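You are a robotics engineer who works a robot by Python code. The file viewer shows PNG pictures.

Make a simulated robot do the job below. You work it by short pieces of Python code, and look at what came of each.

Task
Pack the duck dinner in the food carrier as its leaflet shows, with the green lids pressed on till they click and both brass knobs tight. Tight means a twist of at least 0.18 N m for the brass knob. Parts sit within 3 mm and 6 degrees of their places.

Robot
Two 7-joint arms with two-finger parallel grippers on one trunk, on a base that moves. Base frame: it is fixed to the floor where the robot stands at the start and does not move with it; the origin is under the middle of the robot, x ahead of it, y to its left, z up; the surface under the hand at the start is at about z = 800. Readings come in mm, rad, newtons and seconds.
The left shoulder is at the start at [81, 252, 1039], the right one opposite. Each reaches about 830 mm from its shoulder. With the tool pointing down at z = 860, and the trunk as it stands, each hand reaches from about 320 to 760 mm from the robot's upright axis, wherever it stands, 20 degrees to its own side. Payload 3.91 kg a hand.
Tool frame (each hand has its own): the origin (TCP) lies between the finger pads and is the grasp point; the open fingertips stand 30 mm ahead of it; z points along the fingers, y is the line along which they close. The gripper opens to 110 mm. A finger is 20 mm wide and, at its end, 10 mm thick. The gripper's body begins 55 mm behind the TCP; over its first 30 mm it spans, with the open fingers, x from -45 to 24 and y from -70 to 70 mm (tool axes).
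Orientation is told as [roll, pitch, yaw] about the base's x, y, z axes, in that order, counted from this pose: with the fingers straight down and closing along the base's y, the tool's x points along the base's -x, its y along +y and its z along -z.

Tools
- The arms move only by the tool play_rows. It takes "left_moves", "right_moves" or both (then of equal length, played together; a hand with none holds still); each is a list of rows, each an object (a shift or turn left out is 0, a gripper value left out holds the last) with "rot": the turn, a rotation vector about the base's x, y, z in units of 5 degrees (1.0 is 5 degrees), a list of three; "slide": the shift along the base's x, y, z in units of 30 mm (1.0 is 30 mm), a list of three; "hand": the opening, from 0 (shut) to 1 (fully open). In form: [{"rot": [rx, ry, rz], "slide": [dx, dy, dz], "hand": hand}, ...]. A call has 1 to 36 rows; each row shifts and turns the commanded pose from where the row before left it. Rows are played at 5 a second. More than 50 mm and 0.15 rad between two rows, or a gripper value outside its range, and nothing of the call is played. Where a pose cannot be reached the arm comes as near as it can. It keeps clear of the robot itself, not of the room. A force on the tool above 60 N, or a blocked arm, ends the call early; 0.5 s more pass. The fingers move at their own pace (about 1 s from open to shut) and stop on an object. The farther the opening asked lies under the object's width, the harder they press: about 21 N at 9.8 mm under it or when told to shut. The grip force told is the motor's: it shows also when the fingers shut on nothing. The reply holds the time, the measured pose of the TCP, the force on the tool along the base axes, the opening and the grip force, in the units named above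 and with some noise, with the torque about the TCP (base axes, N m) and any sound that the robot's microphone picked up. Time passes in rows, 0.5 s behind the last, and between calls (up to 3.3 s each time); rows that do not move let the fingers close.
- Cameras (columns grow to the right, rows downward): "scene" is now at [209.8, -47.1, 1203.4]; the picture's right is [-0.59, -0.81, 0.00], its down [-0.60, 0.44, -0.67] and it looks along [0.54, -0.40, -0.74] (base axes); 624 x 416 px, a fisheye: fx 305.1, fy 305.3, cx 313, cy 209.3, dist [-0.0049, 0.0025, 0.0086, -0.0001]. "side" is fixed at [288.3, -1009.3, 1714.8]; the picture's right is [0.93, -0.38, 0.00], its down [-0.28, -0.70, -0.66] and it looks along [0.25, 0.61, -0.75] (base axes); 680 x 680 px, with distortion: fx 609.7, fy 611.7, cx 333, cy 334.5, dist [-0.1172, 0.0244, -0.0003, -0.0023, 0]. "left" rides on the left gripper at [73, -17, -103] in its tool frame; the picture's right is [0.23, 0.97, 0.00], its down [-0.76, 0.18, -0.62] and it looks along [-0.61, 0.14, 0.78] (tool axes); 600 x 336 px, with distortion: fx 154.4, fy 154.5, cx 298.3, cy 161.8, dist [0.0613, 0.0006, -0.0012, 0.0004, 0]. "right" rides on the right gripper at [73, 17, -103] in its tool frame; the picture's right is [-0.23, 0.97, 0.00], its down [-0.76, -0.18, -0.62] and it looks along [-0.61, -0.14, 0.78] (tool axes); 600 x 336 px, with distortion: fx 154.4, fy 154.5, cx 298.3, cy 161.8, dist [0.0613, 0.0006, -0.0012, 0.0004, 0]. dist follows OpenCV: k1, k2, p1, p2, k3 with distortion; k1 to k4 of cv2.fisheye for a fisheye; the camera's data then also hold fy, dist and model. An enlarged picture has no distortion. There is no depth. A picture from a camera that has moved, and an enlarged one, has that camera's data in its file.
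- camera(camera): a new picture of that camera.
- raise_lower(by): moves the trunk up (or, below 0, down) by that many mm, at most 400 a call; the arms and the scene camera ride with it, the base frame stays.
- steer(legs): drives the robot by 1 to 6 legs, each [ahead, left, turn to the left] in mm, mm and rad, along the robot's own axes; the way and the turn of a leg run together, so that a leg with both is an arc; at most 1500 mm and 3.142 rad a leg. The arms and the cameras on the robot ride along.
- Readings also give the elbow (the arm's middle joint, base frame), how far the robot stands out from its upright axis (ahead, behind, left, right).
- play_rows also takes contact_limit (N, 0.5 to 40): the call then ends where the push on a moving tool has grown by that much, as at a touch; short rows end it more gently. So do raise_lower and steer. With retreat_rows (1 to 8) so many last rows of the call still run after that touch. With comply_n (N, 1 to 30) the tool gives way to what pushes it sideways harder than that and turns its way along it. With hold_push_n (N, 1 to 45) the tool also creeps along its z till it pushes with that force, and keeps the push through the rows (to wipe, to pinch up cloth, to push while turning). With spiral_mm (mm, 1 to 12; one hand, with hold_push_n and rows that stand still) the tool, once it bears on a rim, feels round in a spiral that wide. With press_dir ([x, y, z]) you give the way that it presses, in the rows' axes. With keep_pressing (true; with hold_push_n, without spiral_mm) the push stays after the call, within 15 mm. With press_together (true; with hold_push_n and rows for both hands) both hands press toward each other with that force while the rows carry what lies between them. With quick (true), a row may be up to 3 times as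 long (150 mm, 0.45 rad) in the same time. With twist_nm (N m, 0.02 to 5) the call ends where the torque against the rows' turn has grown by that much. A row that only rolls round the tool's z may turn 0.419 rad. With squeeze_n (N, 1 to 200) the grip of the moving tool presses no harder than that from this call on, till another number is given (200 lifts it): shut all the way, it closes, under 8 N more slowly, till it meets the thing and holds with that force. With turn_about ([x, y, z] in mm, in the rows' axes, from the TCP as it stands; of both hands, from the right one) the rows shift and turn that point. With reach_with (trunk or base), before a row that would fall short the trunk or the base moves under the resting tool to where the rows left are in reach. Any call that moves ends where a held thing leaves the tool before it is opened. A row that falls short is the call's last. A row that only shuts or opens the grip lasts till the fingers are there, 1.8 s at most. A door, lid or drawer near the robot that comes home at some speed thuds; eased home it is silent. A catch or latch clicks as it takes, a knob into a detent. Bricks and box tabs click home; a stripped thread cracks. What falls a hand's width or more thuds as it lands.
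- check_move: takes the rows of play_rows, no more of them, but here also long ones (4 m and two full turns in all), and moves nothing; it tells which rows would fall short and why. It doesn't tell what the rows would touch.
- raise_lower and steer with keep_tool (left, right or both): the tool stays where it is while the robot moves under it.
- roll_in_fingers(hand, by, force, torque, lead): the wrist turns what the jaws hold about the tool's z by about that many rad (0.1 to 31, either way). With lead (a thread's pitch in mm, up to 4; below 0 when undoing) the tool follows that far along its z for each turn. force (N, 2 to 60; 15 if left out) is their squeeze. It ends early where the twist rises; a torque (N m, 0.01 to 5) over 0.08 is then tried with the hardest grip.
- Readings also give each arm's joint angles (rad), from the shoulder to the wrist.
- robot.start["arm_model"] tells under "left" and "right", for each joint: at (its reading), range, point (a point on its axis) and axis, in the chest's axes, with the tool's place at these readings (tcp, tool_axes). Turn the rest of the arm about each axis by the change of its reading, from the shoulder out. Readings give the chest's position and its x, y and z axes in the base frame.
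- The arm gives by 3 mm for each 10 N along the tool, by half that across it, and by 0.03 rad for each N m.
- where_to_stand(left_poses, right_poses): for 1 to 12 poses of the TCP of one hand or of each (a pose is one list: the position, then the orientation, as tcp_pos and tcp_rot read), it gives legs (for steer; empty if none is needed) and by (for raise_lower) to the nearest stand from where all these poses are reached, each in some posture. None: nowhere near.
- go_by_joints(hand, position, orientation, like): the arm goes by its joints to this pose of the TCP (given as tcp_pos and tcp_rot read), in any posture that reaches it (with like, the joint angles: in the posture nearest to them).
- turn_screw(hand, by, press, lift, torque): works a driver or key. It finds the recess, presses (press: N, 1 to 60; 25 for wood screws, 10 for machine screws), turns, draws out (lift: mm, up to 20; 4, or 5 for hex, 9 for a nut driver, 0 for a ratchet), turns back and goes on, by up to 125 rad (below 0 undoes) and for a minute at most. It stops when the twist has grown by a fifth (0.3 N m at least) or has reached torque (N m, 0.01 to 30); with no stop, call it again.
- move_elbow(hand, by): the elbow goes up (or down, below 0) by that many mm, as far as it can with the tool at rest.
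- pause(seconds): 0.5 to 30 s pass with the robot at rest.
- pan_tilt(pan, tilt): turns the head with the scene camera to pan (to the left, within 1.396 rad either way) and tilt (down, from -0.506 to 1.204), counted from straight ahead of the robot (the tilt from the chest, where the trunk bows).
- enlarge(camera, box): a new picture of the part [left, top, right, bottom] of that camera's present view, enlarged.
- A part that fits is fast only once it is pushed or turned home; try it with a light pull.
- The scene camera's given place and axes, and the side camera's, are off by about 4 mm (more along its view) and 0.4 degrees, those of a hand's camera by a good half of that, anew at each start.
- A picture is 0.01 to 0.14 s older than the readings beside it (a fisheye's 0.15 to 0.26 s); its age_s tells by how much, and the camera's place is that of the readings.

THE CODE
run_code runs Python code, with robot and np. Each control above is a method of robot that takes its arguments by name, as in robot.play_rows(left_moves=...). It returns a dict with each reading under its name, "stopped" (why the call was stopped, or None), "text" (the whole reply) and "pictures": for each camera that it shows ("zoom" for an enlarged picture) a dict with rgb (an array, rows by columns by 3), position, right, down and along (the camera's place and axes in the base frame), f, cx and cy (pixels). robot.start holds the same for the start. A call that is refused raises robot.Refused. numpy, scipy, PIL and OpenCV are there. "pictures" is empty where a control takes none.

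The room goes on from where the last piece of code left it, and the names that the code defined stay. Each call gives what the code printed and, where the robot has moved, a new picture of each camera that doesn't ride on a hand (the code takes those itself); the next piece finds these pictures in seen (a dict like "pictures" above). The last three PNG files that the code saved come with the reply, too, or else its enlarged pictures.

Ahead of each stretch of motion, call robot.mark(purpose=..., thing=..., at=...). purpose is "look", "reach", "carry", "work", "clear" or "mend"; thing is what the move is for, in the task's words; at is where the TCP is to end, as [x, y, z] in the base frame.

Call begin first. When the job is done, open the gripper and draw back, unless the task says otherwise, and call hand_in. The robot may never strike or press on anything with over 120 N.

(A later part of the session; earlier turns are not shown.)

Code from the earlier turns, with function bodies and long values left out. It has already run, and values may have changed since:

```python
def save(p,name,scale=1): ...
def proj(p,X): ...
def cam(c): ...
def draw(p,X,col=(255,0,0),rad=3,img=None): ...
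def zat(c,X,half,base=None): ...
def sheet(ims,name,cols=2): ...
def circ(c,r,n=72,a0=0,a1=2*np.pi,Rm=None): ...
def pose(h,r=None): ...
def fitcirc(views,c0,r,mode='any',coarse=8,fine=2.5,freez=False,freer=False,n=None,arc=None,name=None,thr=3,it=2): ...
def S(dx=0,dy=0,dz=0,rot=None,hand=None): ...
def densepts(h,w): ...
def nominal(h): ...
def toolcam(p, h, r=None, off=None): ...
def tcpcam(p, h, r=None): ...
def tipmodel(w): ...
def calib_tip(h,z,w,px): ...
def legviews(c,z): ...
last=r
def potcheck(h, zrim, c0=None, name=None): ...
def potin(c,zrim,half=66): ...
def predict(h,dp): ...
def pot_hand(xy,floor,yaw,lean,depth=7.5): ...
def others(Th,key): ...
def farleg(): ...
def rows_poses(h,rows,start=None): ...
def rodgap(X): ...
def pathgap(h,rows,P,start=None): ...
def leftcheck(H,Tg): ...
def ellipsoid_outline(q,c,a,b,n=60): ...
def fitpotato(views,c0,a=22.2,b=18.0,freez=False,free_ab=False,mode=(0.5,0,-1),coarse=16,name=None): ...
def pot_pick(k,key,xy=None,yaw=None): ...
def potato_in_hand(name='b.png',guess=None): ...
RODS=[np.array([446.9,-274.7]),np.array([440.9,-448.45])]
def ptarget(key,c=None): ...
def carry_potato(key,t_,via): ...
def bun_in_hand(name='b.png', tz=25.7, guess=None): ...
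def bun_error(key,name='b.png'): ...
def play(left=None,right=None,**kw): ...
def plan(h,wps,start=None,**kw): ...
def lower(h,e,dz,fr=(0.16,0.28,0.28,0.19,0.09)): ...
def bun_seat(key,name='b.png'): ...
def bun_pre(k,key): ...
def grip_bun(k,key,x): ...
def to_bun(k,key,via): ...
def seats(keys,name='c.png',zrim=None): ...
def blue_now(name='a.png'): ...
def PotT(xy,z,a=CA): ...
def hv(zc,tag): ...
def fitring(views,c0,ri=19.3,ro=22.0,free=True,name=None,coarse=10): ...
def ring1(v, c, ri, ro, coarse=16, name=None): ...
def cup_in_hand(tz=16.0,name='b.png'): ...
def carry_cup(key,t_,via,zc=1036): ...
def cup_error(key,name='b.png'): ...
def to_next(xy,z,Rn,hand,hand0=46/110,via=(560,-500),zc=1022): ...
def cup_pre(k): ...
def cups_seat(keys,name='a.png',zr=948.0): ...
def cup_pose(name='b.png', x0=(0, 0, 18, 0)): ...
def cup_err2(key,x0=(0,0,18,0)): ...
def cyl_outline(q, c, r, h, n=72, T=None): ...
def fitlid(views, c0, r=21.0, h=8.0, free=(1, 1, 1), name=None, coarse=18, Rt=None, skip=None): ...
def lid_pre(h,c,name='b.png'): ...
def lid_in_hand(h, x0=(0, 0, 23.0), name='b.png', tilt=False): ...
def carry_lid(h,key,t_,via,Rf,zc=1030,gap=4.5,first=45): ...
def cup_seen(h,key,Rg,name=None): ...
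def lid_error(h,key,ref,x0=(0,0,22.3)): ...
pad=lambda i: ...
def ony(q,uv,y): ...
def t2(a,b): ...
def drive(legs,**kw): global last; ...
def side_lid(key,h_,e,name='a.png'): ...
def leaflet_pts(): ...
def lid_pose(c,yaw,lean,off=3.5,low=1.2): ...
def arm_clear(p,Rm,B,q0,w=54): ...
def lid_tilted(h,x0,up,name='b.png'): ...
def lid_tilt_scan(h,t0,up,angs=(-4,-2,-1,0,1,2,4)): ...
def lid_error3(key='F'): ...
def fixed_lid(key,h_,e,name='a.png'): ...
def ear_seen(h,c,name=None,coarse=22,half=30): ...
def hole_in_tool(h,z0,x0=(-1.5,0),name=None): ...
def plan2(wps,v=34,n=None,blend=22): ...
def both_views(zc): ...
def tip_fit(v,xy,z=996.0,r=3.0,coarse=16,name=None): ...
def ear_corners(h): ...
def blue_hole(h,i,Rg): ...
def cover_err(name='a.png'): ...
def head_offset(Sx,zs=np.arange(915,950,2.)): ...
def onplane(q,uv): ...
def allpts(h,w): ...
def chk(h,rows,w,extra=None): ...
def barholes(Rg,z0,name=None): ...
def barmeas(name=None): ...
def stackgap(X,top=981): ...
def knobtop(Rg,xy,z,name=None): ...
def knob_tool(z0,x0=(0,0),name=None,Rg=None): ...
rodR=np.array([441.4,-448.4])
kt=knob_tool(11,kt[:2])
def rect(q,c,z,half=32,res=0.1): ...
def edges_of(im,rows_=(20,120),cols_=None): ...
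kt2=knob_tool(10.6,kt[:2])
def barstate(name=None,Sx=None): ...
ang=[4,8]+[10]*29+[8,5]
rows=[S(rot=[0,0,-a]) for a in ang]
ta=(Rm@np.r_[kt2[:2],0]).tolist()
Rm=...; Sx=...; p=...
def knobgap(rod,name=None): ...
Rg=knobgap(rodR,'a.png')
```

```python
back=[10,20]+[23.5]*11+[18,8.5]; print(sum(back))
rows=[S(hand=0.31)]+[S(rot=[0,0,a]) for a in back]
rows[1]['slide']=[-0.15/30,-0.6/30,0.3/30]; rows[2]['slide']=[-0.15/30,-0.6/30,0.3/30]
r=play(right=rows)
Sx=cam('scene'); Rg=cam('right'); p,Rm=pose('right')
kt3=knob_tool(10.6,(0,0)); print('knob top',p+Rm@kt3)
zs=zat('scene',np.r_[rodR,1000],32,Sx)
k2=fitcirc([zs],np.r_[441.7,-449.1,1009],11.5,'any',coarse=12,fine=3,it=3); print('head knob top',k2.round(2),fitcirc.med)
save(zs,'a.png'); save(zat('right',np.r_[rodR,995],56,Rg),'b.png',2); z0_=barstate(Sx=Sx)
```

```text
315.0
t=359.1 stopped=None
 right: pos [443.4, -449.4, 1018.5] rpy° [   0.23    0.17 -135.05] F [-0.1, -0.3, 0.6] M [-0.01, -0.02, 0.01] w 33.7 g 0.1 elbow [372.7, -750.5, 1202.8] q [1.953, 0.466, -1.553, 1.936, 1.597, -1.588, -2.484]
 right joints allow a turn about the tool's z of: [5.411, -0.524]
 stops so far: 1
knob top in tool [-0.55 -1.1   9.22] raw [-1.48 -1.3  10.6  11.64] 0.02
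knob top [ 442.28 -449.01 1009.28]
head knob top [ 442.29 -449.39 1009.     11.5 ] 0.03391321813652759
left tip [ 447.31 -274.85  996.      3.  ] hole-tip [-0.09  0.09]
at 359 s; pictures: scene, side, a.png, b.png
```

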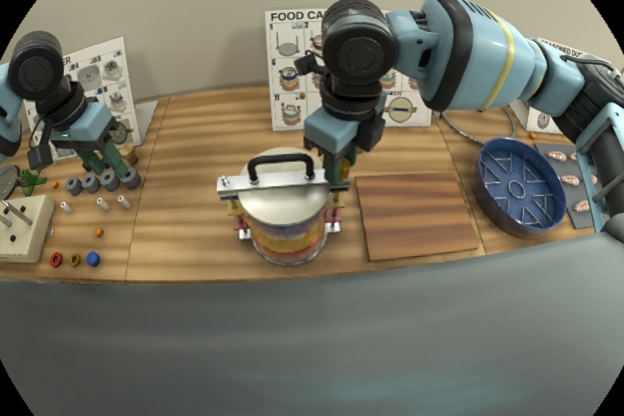

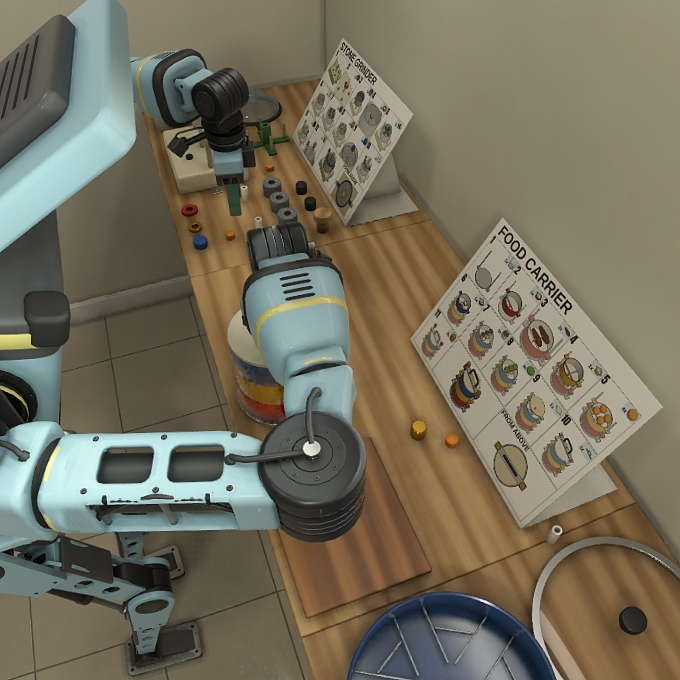

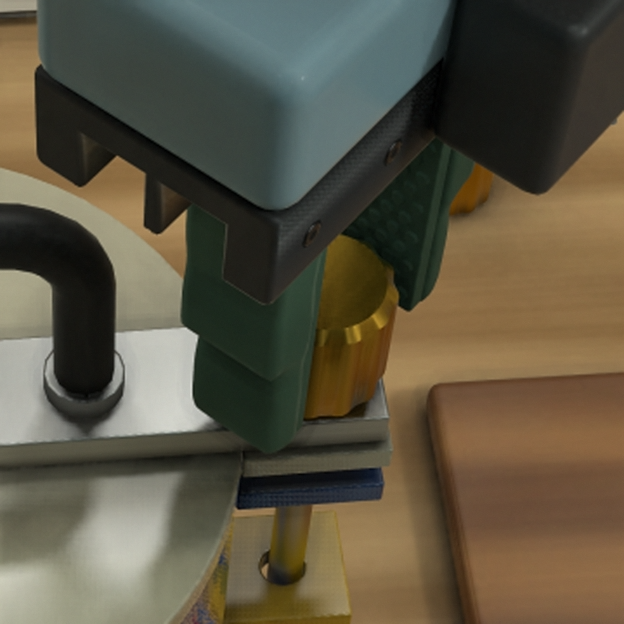

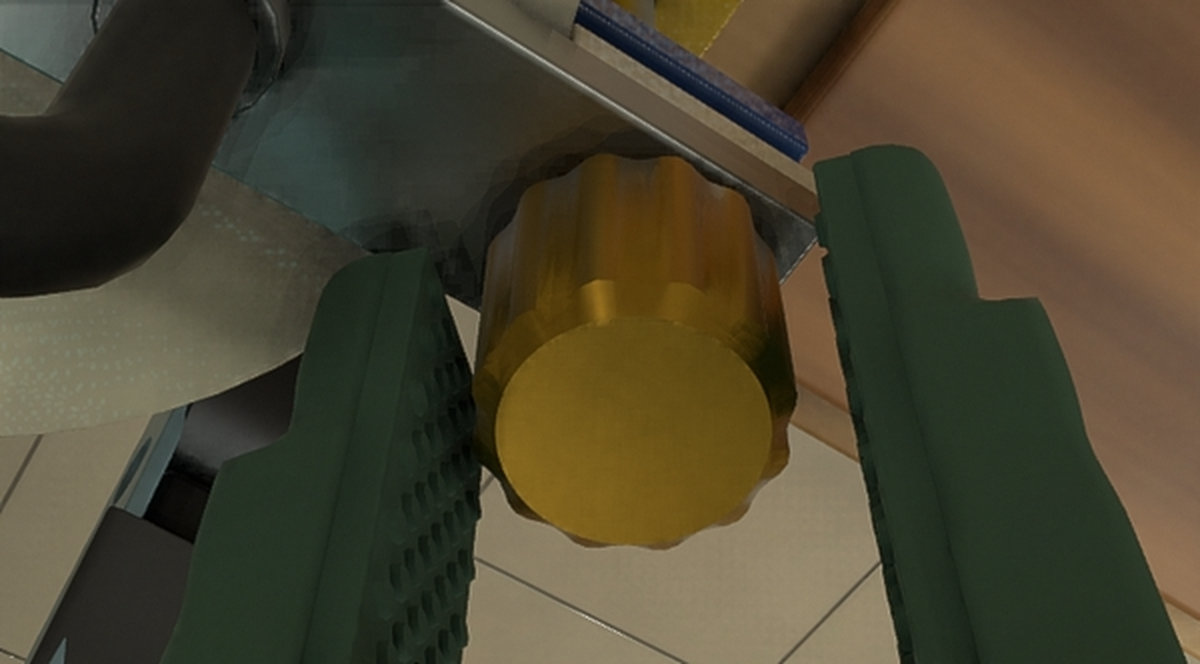

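```python
ref1=(k2.copy(),zs)
e=(Rm@np.r_[kt3[:2],0])[:2]*0.8
r=play(right=[S(e[0],e[1],0,hand=0.28),S(hand=0)])
kt4=knob_tool(9.3,(0,0)); p,Rm=pose('right')
ang=[6,11]+[14]*20+[11,6]; print(sum(ang))
r=play(right=[S(rot=[0,0,-a]) for a in ang],hold_push_n=5,twist_nm=0.15,turn_about=(Rm@np.r_[kt4[:2],0]).tolist())
Sx=cam('scene'); p,Rm=pose('right'); z0_=barstate(Sx=Sx)
Rg=knobgap(rodR)
save(zat('scene',np.r_[rodR,1000],32,Sx),'a.png'); save(zat('right',np.r_[rodR,995],56,Rg),'b.png',2)
```

```text
t=359.9 stopped=None
 right: pos [442.6, -448.6, 1019.8] rpy° [   0.17    0.17 -134.93] F [-2.4, 2.0, 0.5] M [0.07, 0.04, 0.0] w 26.7 g 20.5 elbow [374.6, -747.3, 1199.3] q [1.951, 0.466, -1.553, 1.936, 1.599, -1.588, -2.484]
 right joints allow a turn about the tool's z of: [5.411, -0.524]
 stops so far: 1
knob top in tool [-0.53  0.02  9.22] raw [-0.58  0.01  9.3  11.51] 0.02
314
t=365.2 stopped=None
 right: pos [442.4, -447.8, 1017.5] rpy° [  0.11   0.34 -89.27] F [-2.7, 0.1, 6.9] M [0.01, 0.02, -0.02] w 26.7 g 21.3 elbow [373.1, -747.2, 1167.0] q [1.82, 0.456, -1.408, 1.934, 1.522, -1.707, 2.998]
 right joints allow a turn about the tool's z of: [0.0, -5.934]
 stops so far: 1
left tip [ 447.21 -274.99  996.      3.  ] hole-tip [-0.09  0.01]
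knob top in tool [-0.52  0.02  9.31] raw [-1.32 -0.15 10.5  11.62] 0.01
12
cover [ 444.26 -362.04  972.     71.94] 0.05 -> top at [ 444.29 -362.07  972.39] knob top over cover 35.8 knob to centre 86.21
at 365 s; pictures: scene, side, a.png, b.png
```

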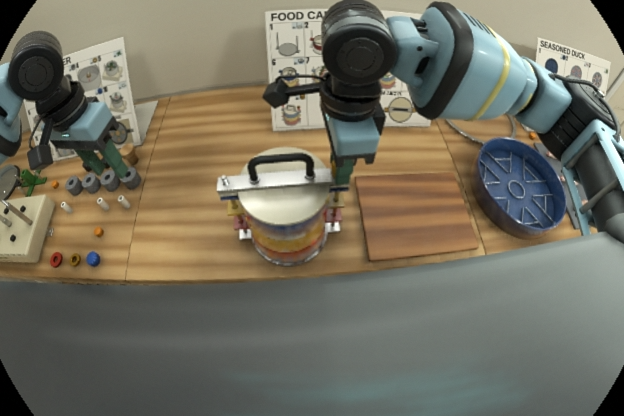

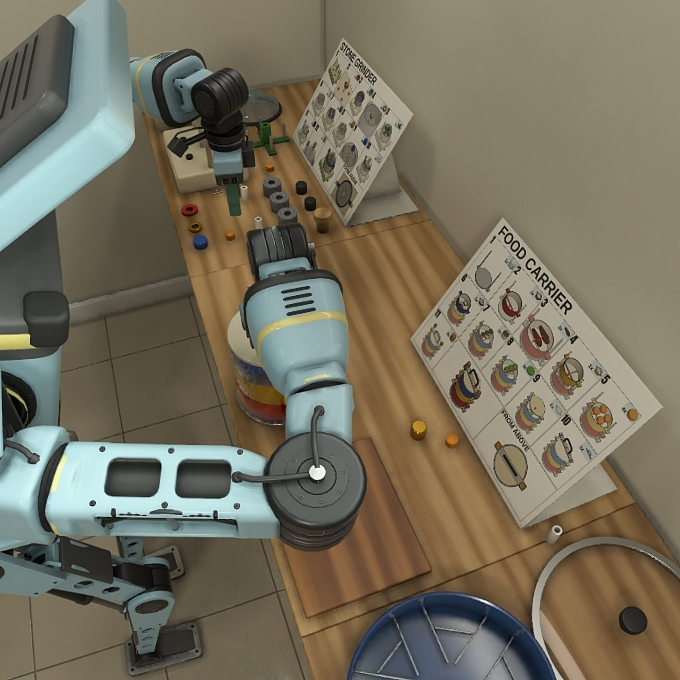

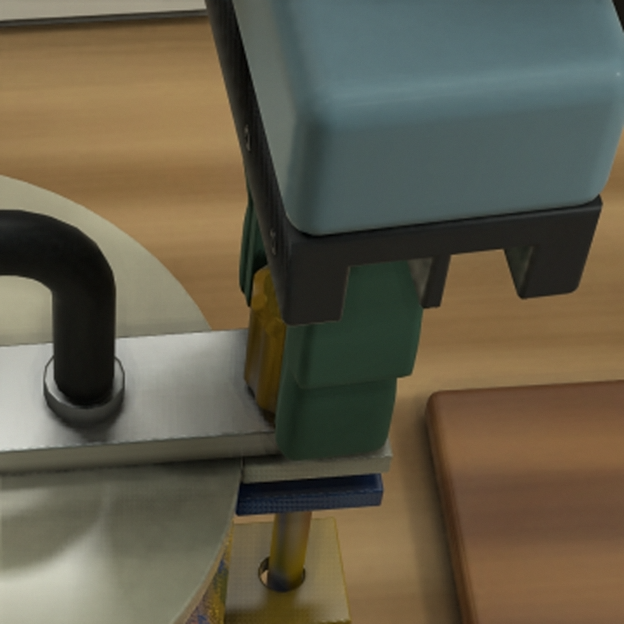

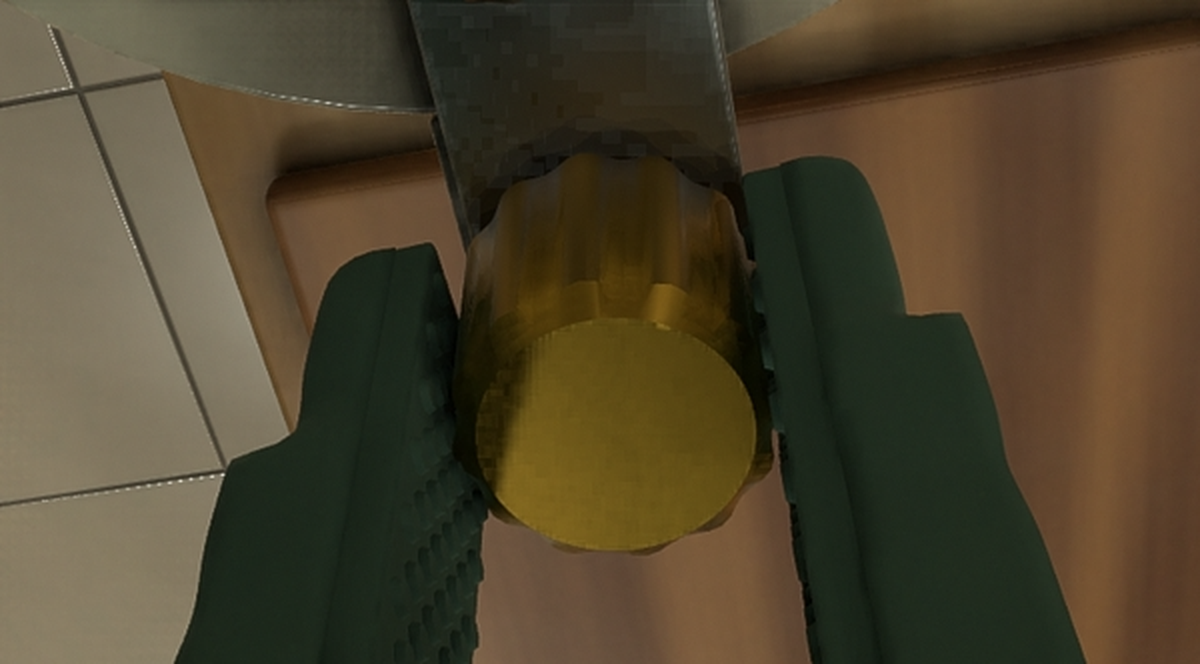

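```python
def stroke(back_deg,fwd_deg,lift=2.0,shift=(0,0),step=14,tw=0.15,push=4):
    n=int(np.ceil((back_deg-28)/23.5)); back=[10]+[(back_deg-28)/n]*n+[18][:1]
    back=[10]+[(back_deg-20)/(n+1)]*(n+1)+[10]
    rows=[S(dz=lift,hand=0.31)]+[S(rot=[0,0,a]) for a in back]
    rows[1]['slide']=[shift[0]/30,shift[1]/30,0]
    play(right=rows)
    k=knob_tool(9.5,(0,0)); p,Rm=pose('right'); e=(Rm@np.r_[k[:2],0])[:2]*0.8
    if np.linalg.norm(k[:2])>3: print('off centre'); return
    if np.linalg.norm(e)<0.4: e=e*0
    play(right=[S(e[0],e[1],0,hand=0.28),S(hand=0)])
    k=knob_tool(9.5,(0,0)); p,Rm=pose('right'); y0=np.degrees(last['right_tcp_rot'][2])
    n=int(np.ceil((fwd_deg-12)/step)); ang=[6]+[(fwd_deg-12)/n]*n+[6]
    r=play(right=[S(rot=[0,0,-a]) for a in ang],hold_push_n=push,twist_nm=tw,turn_about=(Rm@np.r_[k[:2],0]).tolist())
    print('turned',round((y0-np.degrees(last['right_tcp_rot'][2]))%360,1)); return r
r=stroke(305,295,shift=(-0.7,0),step=12)
Sx=cam('scene'); p,Rm=pose('right'); z0_=barstate(Sx=Sx)
try: Rg=knobgap(rodR)
except Exception as e: print(e); Rg=cam('right')
save(zat('scene',np.r_[rodR,1000],32,Sx),'a.png'); save(zat('right',np.r_[rodR,995],56,Rg),'b.png',2)
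```

```text
t=368.7 stopped=None
 right: pos [443.0, -448.9, 1017.7] rpy° [   0.06    0.17 -144.16] F [0.3, 0.6, -0.4] M [-0.03, 0.02, 0.0] w 34.5 g 0.0 elbow [374.8, -749.3, 1179.3] q [1.866, 0.461, -1.463, 1.934, 1.546, -1.667, -2.323]
 right joints allow a turn about the tool's z of: [5.236, -0.524]
 stops so far: 1
knob top in tool [-0.41 -0.74  8.62] raw [-1.   -0.86  9.5  11.59] 0.02
t=369.5 stopped=None
 right: pos [443.1, -449.5, 1017.9] rpy° [   0.06    0.17 -144.1 ] F [0.9, -0.8, -1.1] M [-0.02, -0.03, 0.01] w 26.4 g 20.8 elbow [374.8, -749.3, 1179.3] q [1.866, 0.461, -1.463, 1.937, 1.546, -1.667, -2.321]
 right joints allow a turn about the tool's z of: [5.236, -0.524]
 stops so far: 1
knob top in tool [0.33 0.01 8.82] raw [-0.12 -0.08  9.5  11.57] 0.02
t=375.1 stopped=None
 right: pos [441.7, -448.6, 1016.4] rpy° [  0.11   0.29 -79.13] F [0.9, 0.0, 3.2] M [-0.02, 0.04, 0.03] w 26.4 g 21.2 elbow [373.0, -739.3, 1126.9] q [1.672, 0.426, -1.246, 1.939, 1.426, -1.85, 2.81]
 right joints allow a turn about the tool's z of: [0.175, -5.76]
 stops so far: 1
turned 295.0
left tip [ 447.22 -274.97  996.      3.  ] hole-tip [0.03 0.01]
knob top in tool [0.38 0.04 8.65] raw [-0.86 -0.22 10.5  11.69] 0.03
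11
cover [ 443.41 -361.74  972.     72.29] 0.04 -> top at [ 443.4  -361.81  973.1 ] knob top over cover 34.65 knob to centre 86.38
at 375 s; pictures: scene, side, a.png, b.png
```

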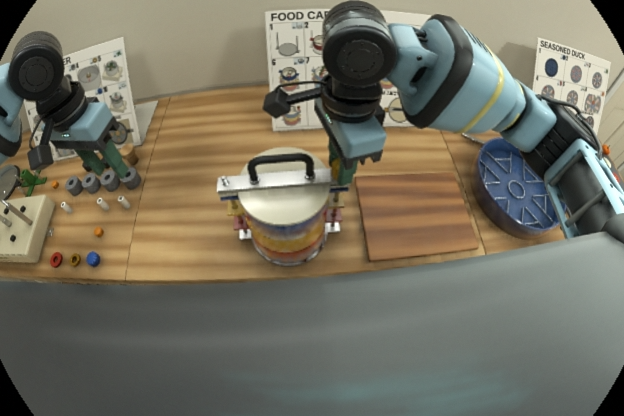

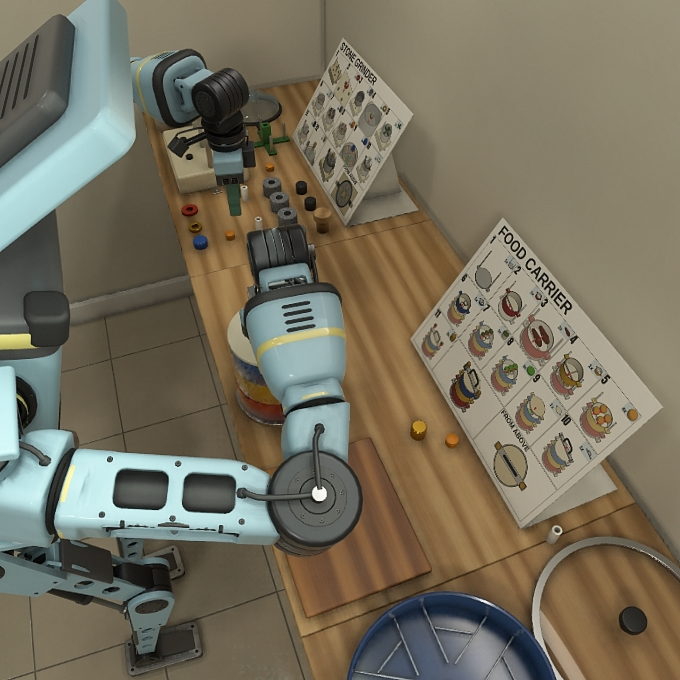

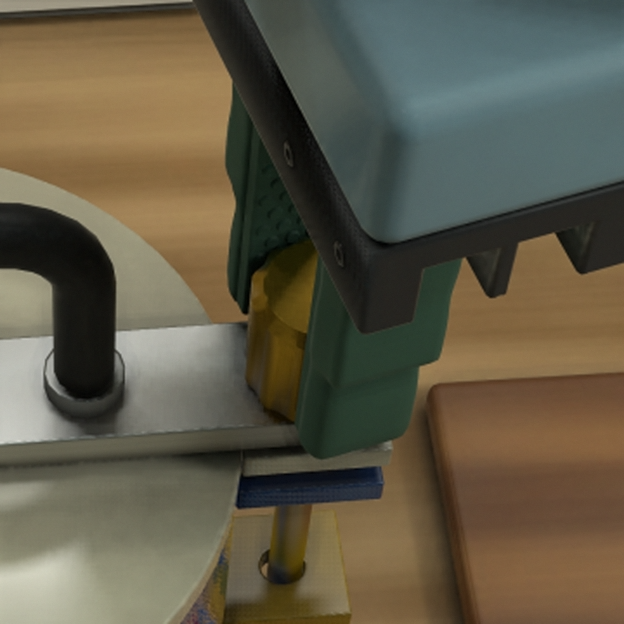

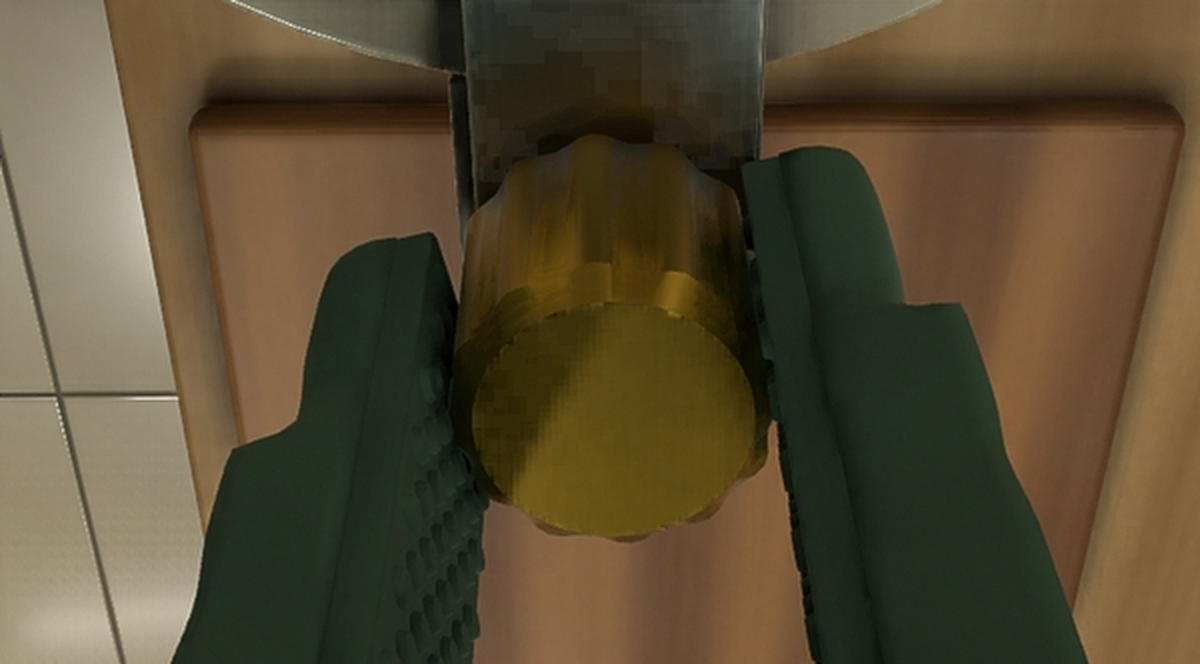

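```python
r=stroke(295,295,lift=1.8,shift=(-0.3,0),step=9,tw=0.15)
Sx=cam('scene'); p,Rm=pose('right'); z0_=barstate(Sx=Sx); Rg=cam('right')
save(zat('scene',np.r_[rodR,1000],32,Sx),'a.png'); save(zat('right',np.r_[rodR,995],56,Rg),'b.png',2); print(r['text'])
```

```text
t=378.7 stopped=None
 right: pos [440.6, -448.2, 1016.9] rpy° [   0.11    0.06 -143.93] F [0.6, -1.3, -0.3] M [0.0, 0.01, 0.0] w 34.3 g 0.0 elbow [371.9, -747.9, 1176.7] q [1.85, 0.459, -1.445, 1.937, 1.536, -1.681, -2.321]
 right joints allow a turn about the tool's z of: [5.236, -0.524]
 stops so far: 1
knob top in tool [0.12 0.71 9.62] raw [ 0.2   0.73  9.5  11.49] 0.02
t=379.5 stopped=None
 right: pos [442.4, -449.3, 1017.7] rpy° [   0.06    0.06 -144.21] F [0.3, 0.9, 0.4] M [-0.02, 0.01, -0.03] w 26.6 g 21.8 elbow [377.1, -747.7, 1173.5] q [1.848, 0.461, -1.445, 1.939, 1.534, -1.681, -2.32]
 right joints allow a turn about the tool's z of: [5.236, -0.524]
 stops so far: 1
knob top in tool [0.56 0.   8.99] raw [ 0.23 -0.06  9.5  11.55] 0.02
t=386.5 stopped=stopped in row 27 (right hand): the torque grew by the amount asked; the commanded pose is now the measured one
 right: pos [443.6, -449.6, 1014.3] rpy° [ 0.11  0.17 -2.98] F [-0.6, -0.3, -0.7] M [-0.01, -0.03, -0.15] w 25.5 g 20.7 elbow [371.1, -741.1, 1132.7] q [1.703, 0.435, -1.286, 1.932, 1.449, -1.817, 1.482]
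 right joints allow a turn about the tool's z of: [1.571, -4.363]
 stops so far: 1
 stopped in row 27 (right hand): the torque grew by the amount asked; the commanded pose is now the measured one
turned 218.8
left tip [ 447.22 -274.93  996.      3.  ] hole-tip [1.04 0.17]
time_s: 386.5
left_tcp_pos: [469.9, -85.1, 1051.8]
left_tcp_rot: [-0.004, 0.0, -0.265]
left_contact_force: [-0.4, -0.1, 0.2]
left_moment: [-0.01, 0.01, 0.0]
left_width: 42.9
left_grip_force: 0.0
left_joint angles: [1.922, 1.047, -1.421, 2.005, 1.634, -1.703, 0.721]
left_elbow: [277.7, 152.5, 1196.7]
right_tcp_pos: [443.6, -449.6, 1014.3]
right_tcp_rot: [0.002, 0.003, -0.052]
right_contact_force: [-0.6, -0.3, -0.7]
right_moment: [-0.01, -0.03, -0.15]
right_width: 25.5
right_grip_force: 20.7
right_joint angles: [1.703, 0.435, -1.286, 1.932, 1.449, -1.817, 1.482]
right_elbow: [371.1, -741.1, 1132.7]
right joints allow a turn about the tool's z of: [1.571, -4.363]
trunk travel left (down, up): [-452.0, 62.0]
robot x, y, heading: [23.2, -368.9, -0.021]
stands out: [489.0, 280.0, 596.0, 432.0]
chest position: [53.7, -366.7, 1201.0]
chest axes: [[0.9375, -0.0229, -0.3473], [0.0244, 0.9997, 0.0], [0.3471, -0.0085, 0.9378]]
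head pan, tilt: [-0.101, 1.051]
stops so far: 1
stopped in row 27 (right hand): the torque grew by the amount asked; the commanded pose is now the measured one
at 386 s; pictures: scene, side, a.png, b.png
```

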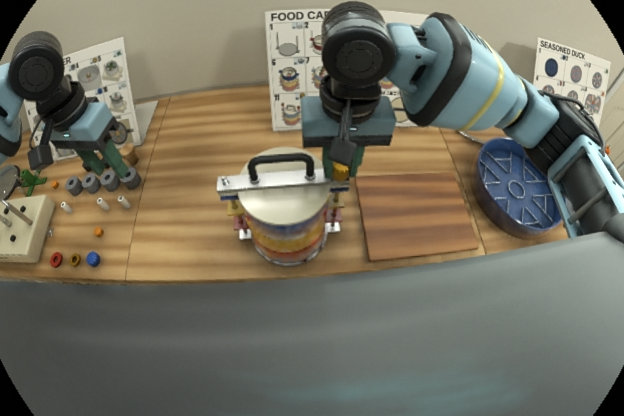

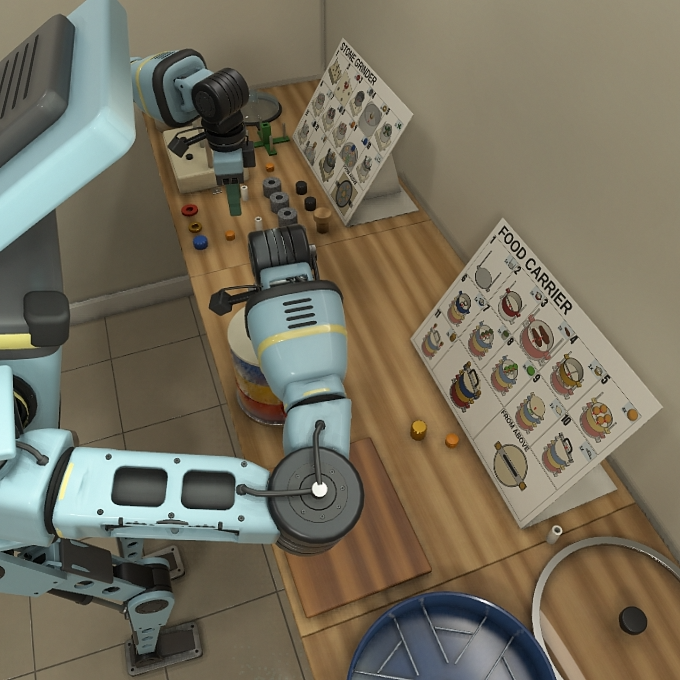

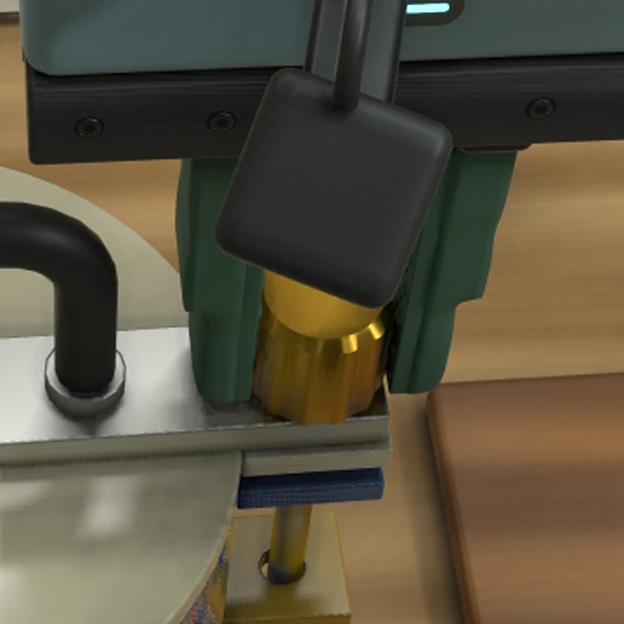

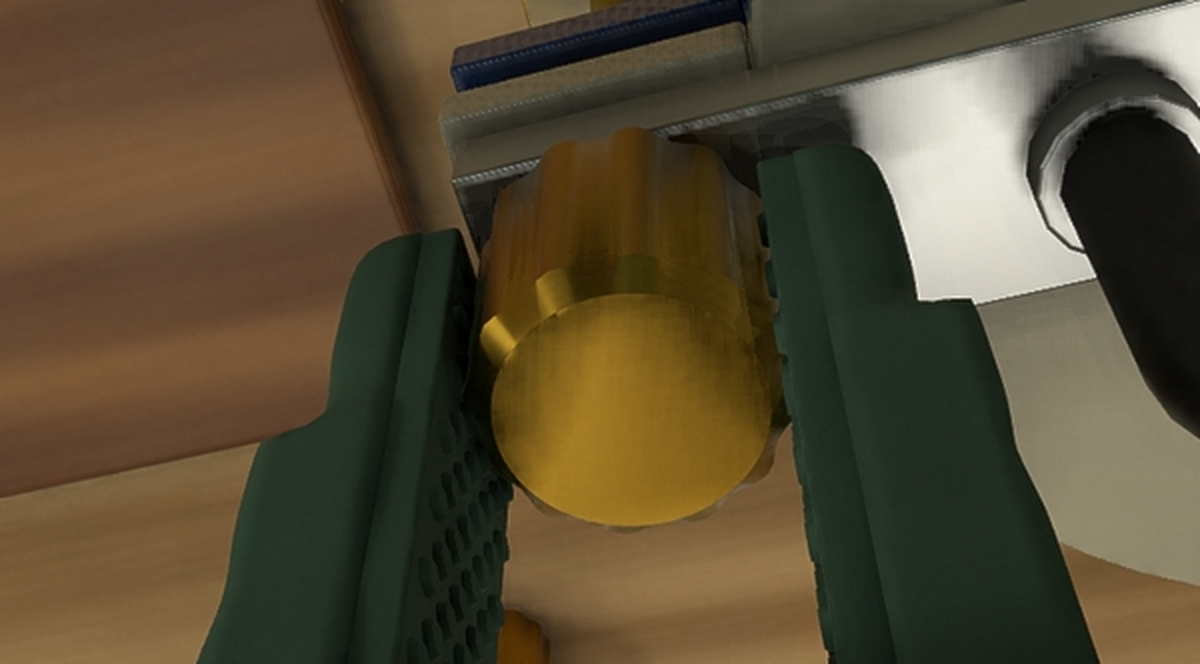

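```python
def twist(deg,n=3):
    r=play(right=[S(rot=[0,0,-deg/n]) for _ in range(n)]+[S(),S()]); return r
r=twist(3)
print([l for l in r['text'].split('\n') if 'mean' in l or 'heard' in l or 'sound' in l])
```

```text
t=387.6 stopped=None
 right: pos [443.6, -449.6, 1014.3] rpy° [ 0.11  0.   -5.39] F [1.2, -1.3, -0.2] M [0.07, -0.09, 0.07] w 25.4 g 20.8 elbow [374.1, -745.4, 1146.2] q [1.759, 0.447, -1.346, 1.934, 1.482, -1.765, 1.532]
 left_mean force: [0.54, -0.25, 0.49]
 right_mean force: [0.64, -0.29, -0.24]
 right joints allow a turn about the tool's z of: [1.396, -4.538]
 stops so far: 1
['left_mean force: [0.54, -0.25, 0.49]', 'right_mean force: [0.64, -0.29, -0.24]']
at 388 s; pictures: scene, side
```

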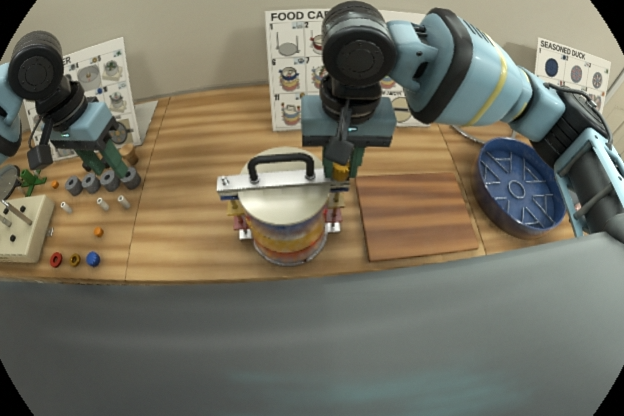

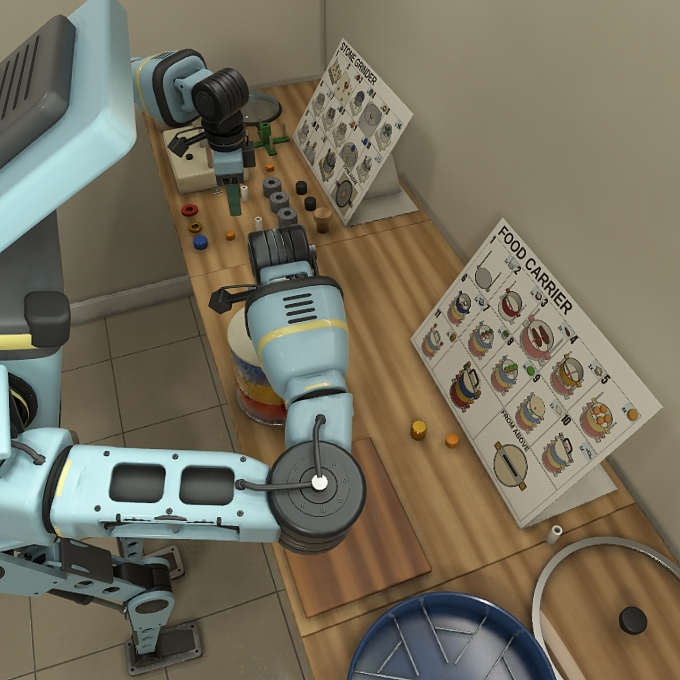

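```python
vb=zat('right',pose('right')[0]-[0,0,18],40,cam('right'))
r=twist(4,4)
va=zat('right',pose('right')[0]-[0,0,18],40,cam('right')); sheet([vb,va],'a.png',1)
```

```text
t=389.1 stopped=None
 right: pos [443.7, -449.7, 1014.3] rpy° [ 0.17  0.17 -9.11] F [-2.8, -0.3, 0.3] M [-0.07, -0.05, 0.22] w 25.4 g 20.9 elbow [371.9, -747.5, 1147.7] q [1.756, 0.447, -1.342, 1.932, 1.482, -1.766, 1.593]
 left_mean force: [-0.1, 0.16, 0.07]
 right_mean force: [-2.21, 0.28, 0.03]
 right joints allow a turn about the tool's z of: [1.396, -4.538]
 stops so far: 1
at 389 s; pictures: scene, side, a.png
```

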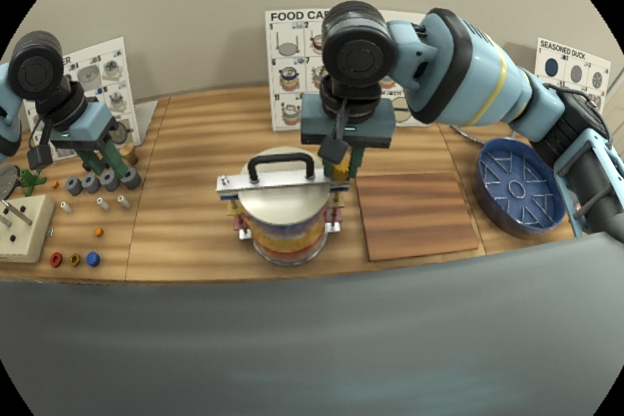

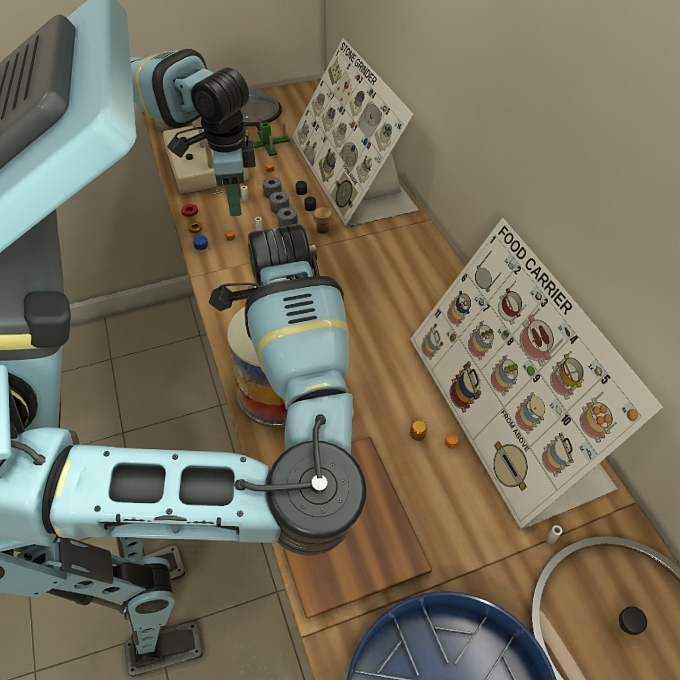

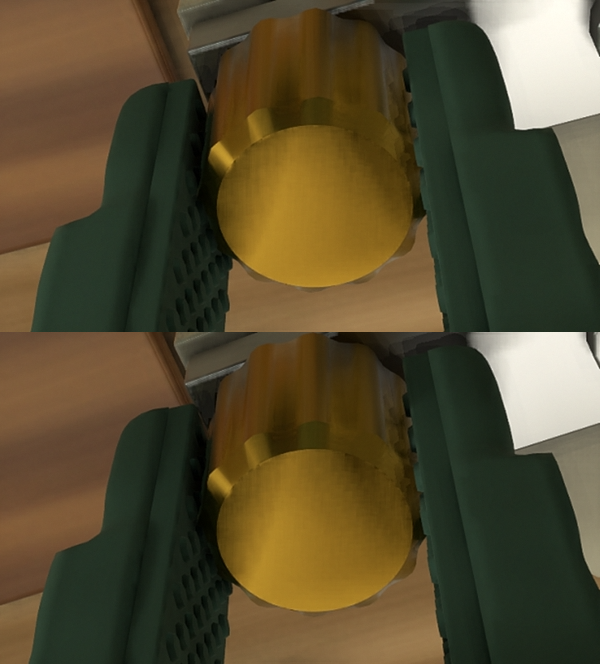

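```python
r=twist(4,4)
vc=zat('right',pose('right')[0]-[0,0,18],40,cam('right')); sheet([va,vc],'a.png',1)
Sx=cam('scene'); save(barstate(Sx=Sx),'b.png')
```

```text
t=390.4 stopped=None
 right: pos [443.9, -449.9, 1014.3] rpy° [  0.23   0.17 -13.24] F [-0.4, 0.0, 0.1] M [-0.04, 0.06, 0.16] w 25.4 g 20.5 elbow [375.2, -743.0, 1144.4] q [1.752, 0.447, -1.339, 1.932, 1.48, -1.768, 1.665]
 left_mean force: [0.14, 0.32, -0.03]
 right_mean force: [-0.24, -0.01, 0.22]
 right joints allow a turn about the tool's z of: [1.222, -4.538]
 stops so far: 1
left tip [ 447.19 -274.97  996.      3.  ] hole-tip [1.24 0.2 ]
at 391 s; pictures: scene, side, a.png, b.png
```

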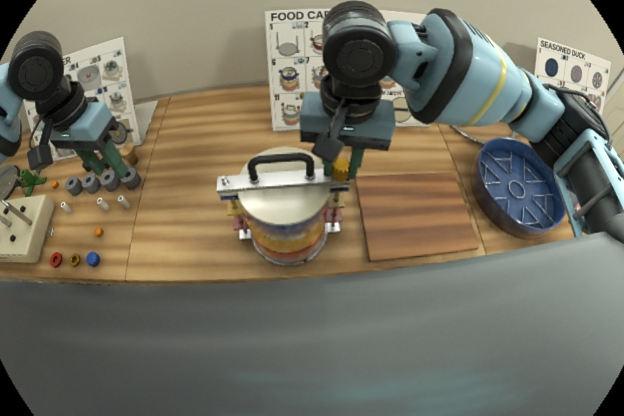

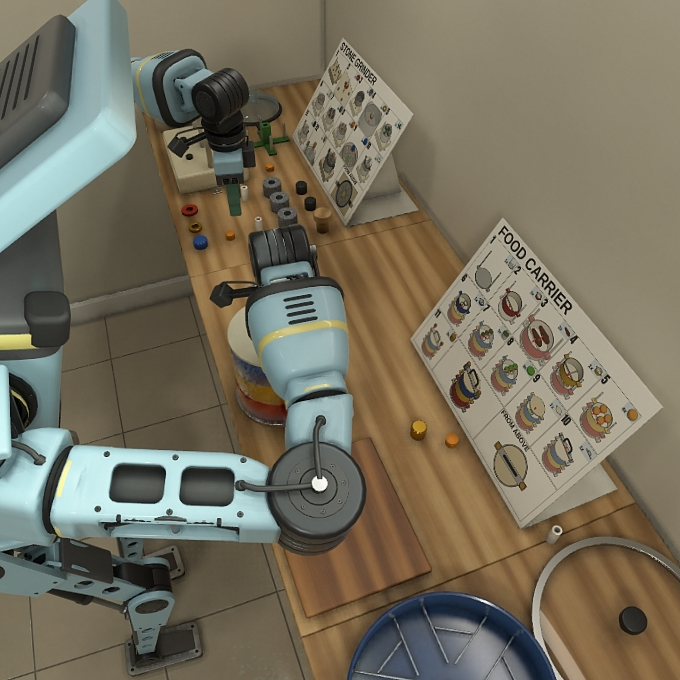

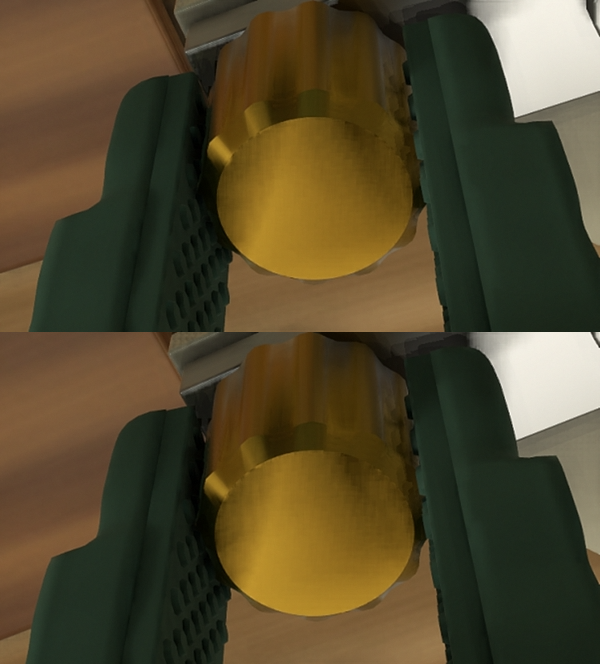

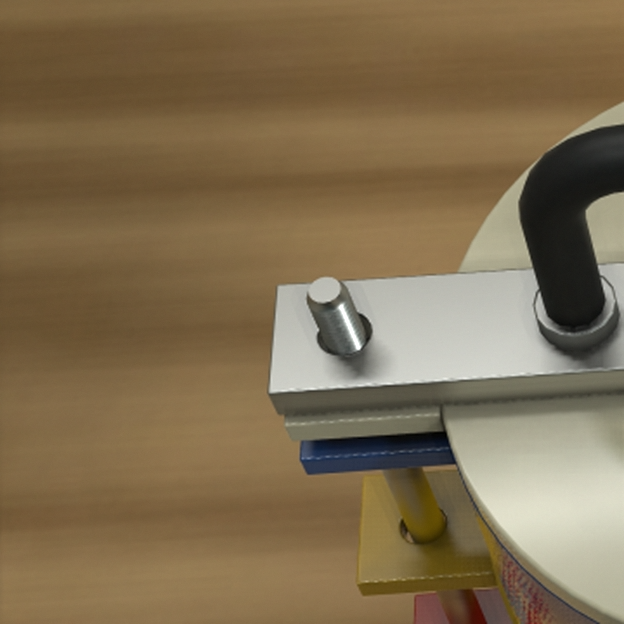

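```python
L=cam('left'); v=tcpcam(zat('left',np.r_[RODS[0][:2],980],40,L),'left')
t=fitcirc([v],np.r_[448,-275,996],3,'any',coarse=22,fine=4,it=3); print('tip',t.round(2),fitcirc.med)
for z in (980,981):
    h_=fitcirc([v],np.r_[t[:2]+[0.5,0],z],5.3,'dark_in',coarse=14,fine=4,it=3); print(z,'hole-tip',(h_-t)[:2].round(2),fitcirc.med)
save(draw(v,np.vstack([circ(t[:3],3),circ(h_[:3],5.3)]),(255,0,255),0.5),'a.png',2)
z_=zat('scene',np.r_[RODS[0][:2],990],26,Sx); t2=fitcirc([z_],np.r_[447.3,-274.9,996],3,'any',coarse=20,fine=4,it=3)
for z in (980,981):
    h2=fitcirc([z_],np.r_[t2[:2],z],5.2,'dark_in',coarse=10,fine=4,it=3); print('head',z,(h2-t2)[:2].round(2))
Sd=cam('side'); save(zat('side',np.array([400,-350,965.]),24,Sd),'b.png')
save(zat('left',np.array([420,-300,965.]),70,L),'c.png',2)
```

```text
tip [ 447.56 -277.74  996.      3.  ] 0.017278896985204018
980 hole-tip [1.02 0.07] 0.0699169933433259
981 hole-tip [0.72 1.18] 0.09077109646399428
head 980 [1.24 0.2 ]
head 981 [ 0.51 -0.06]
at 391 s; pictures: a.png, b.png, c.png
```

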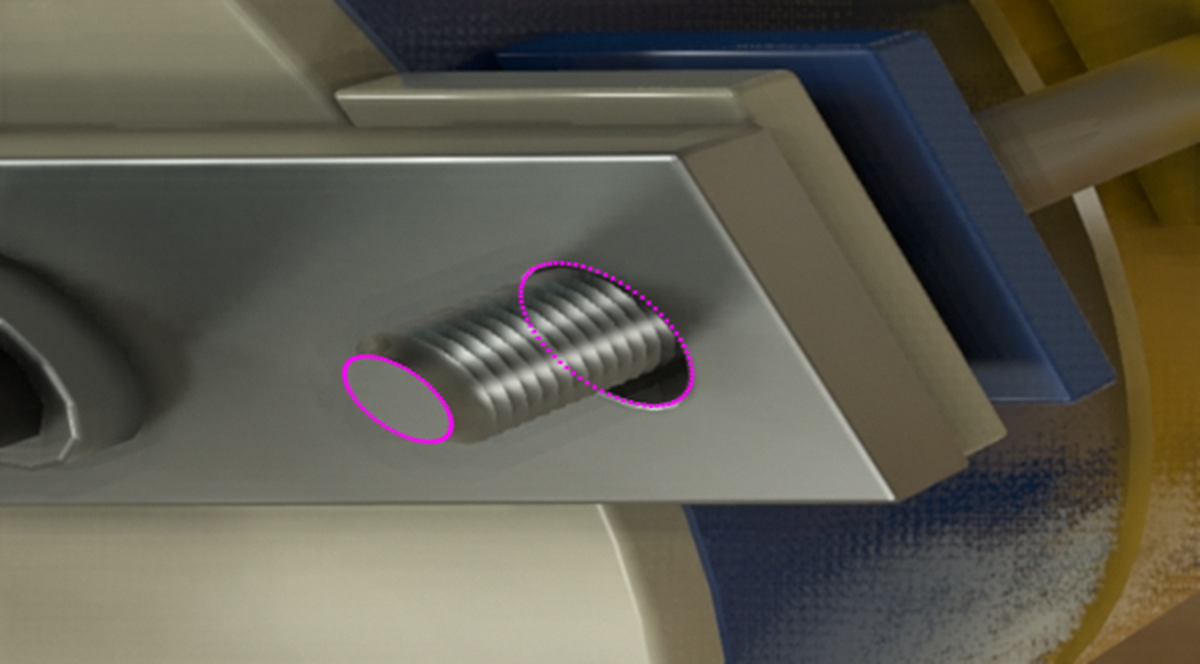

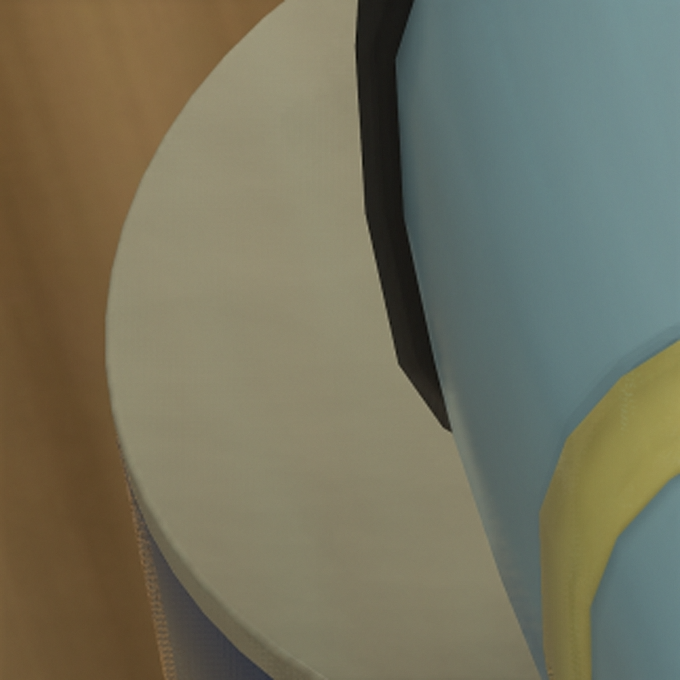

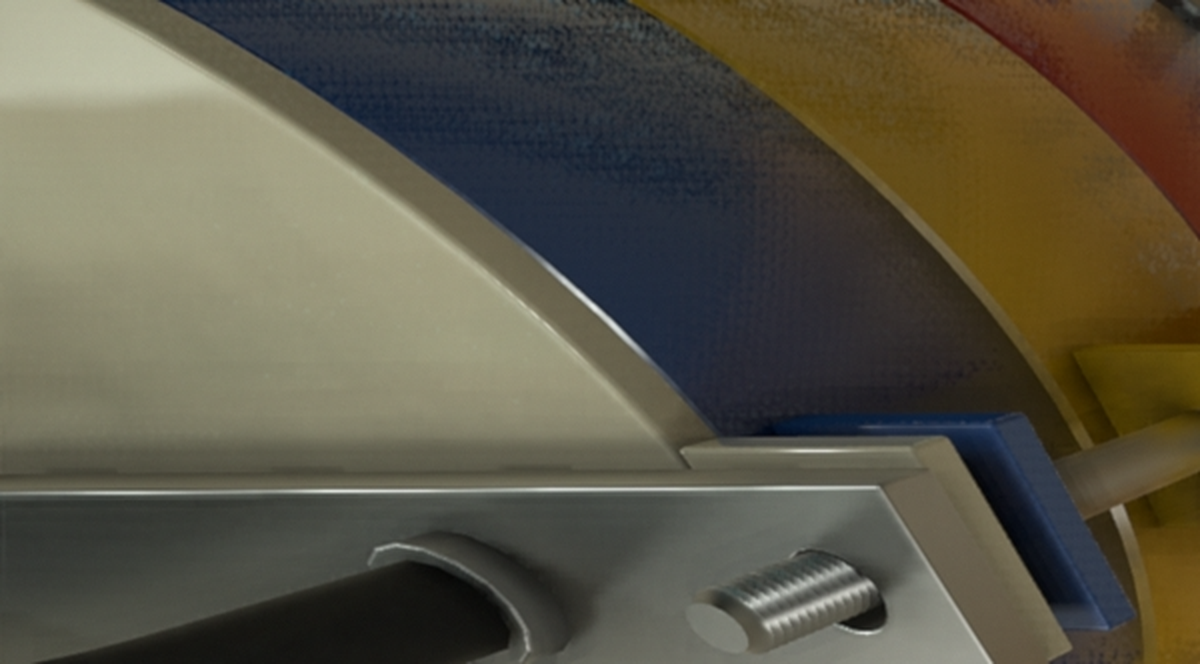

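```python
rr=[robot.camera(camera='right') for _ in range(3)]
print([list(x.keys()) for x in rr][0]); print([x.get('right_moment') for x in rr])
r=twist(10,5)
vd=zat('right',pose('right')[0]-[0,0,18],40,cam('right')); sheet([vc,vd],'a.png',1)
Sx=cam('scene'); z_=barstate(Sx=Sx)
```

```text
['stopped', 'text', 'taken', 'pictures']
[None, None, None]
t=392.0 stopped=None
 right: pos [444.0, -450.0, 1014.4] rpy° [ -0.11   0.17 -23.2 ] F [-0.6, -2.0, -0.4] M [0.11, -0.03, 0.08] w 26.3 g 20.7 elbow [371.7, -749.8, 1160.3] q [1.799, 0.456, -1.396, 1.93, 1.51, -1.721, 1.841]
 left_mean force: [0.07, -0.18, -0.04]
 right_mean force: [-0.38, -1.49, -0.06]
 right joints allow a turn about the tool's z of: [1.047, -4.712]
 stops so far: 1
left tip [ 447.28 -274.98  996.      3.  ] hole-tip [1.27 0.23]
at 392 s; pictures: scene, side, a.png
```

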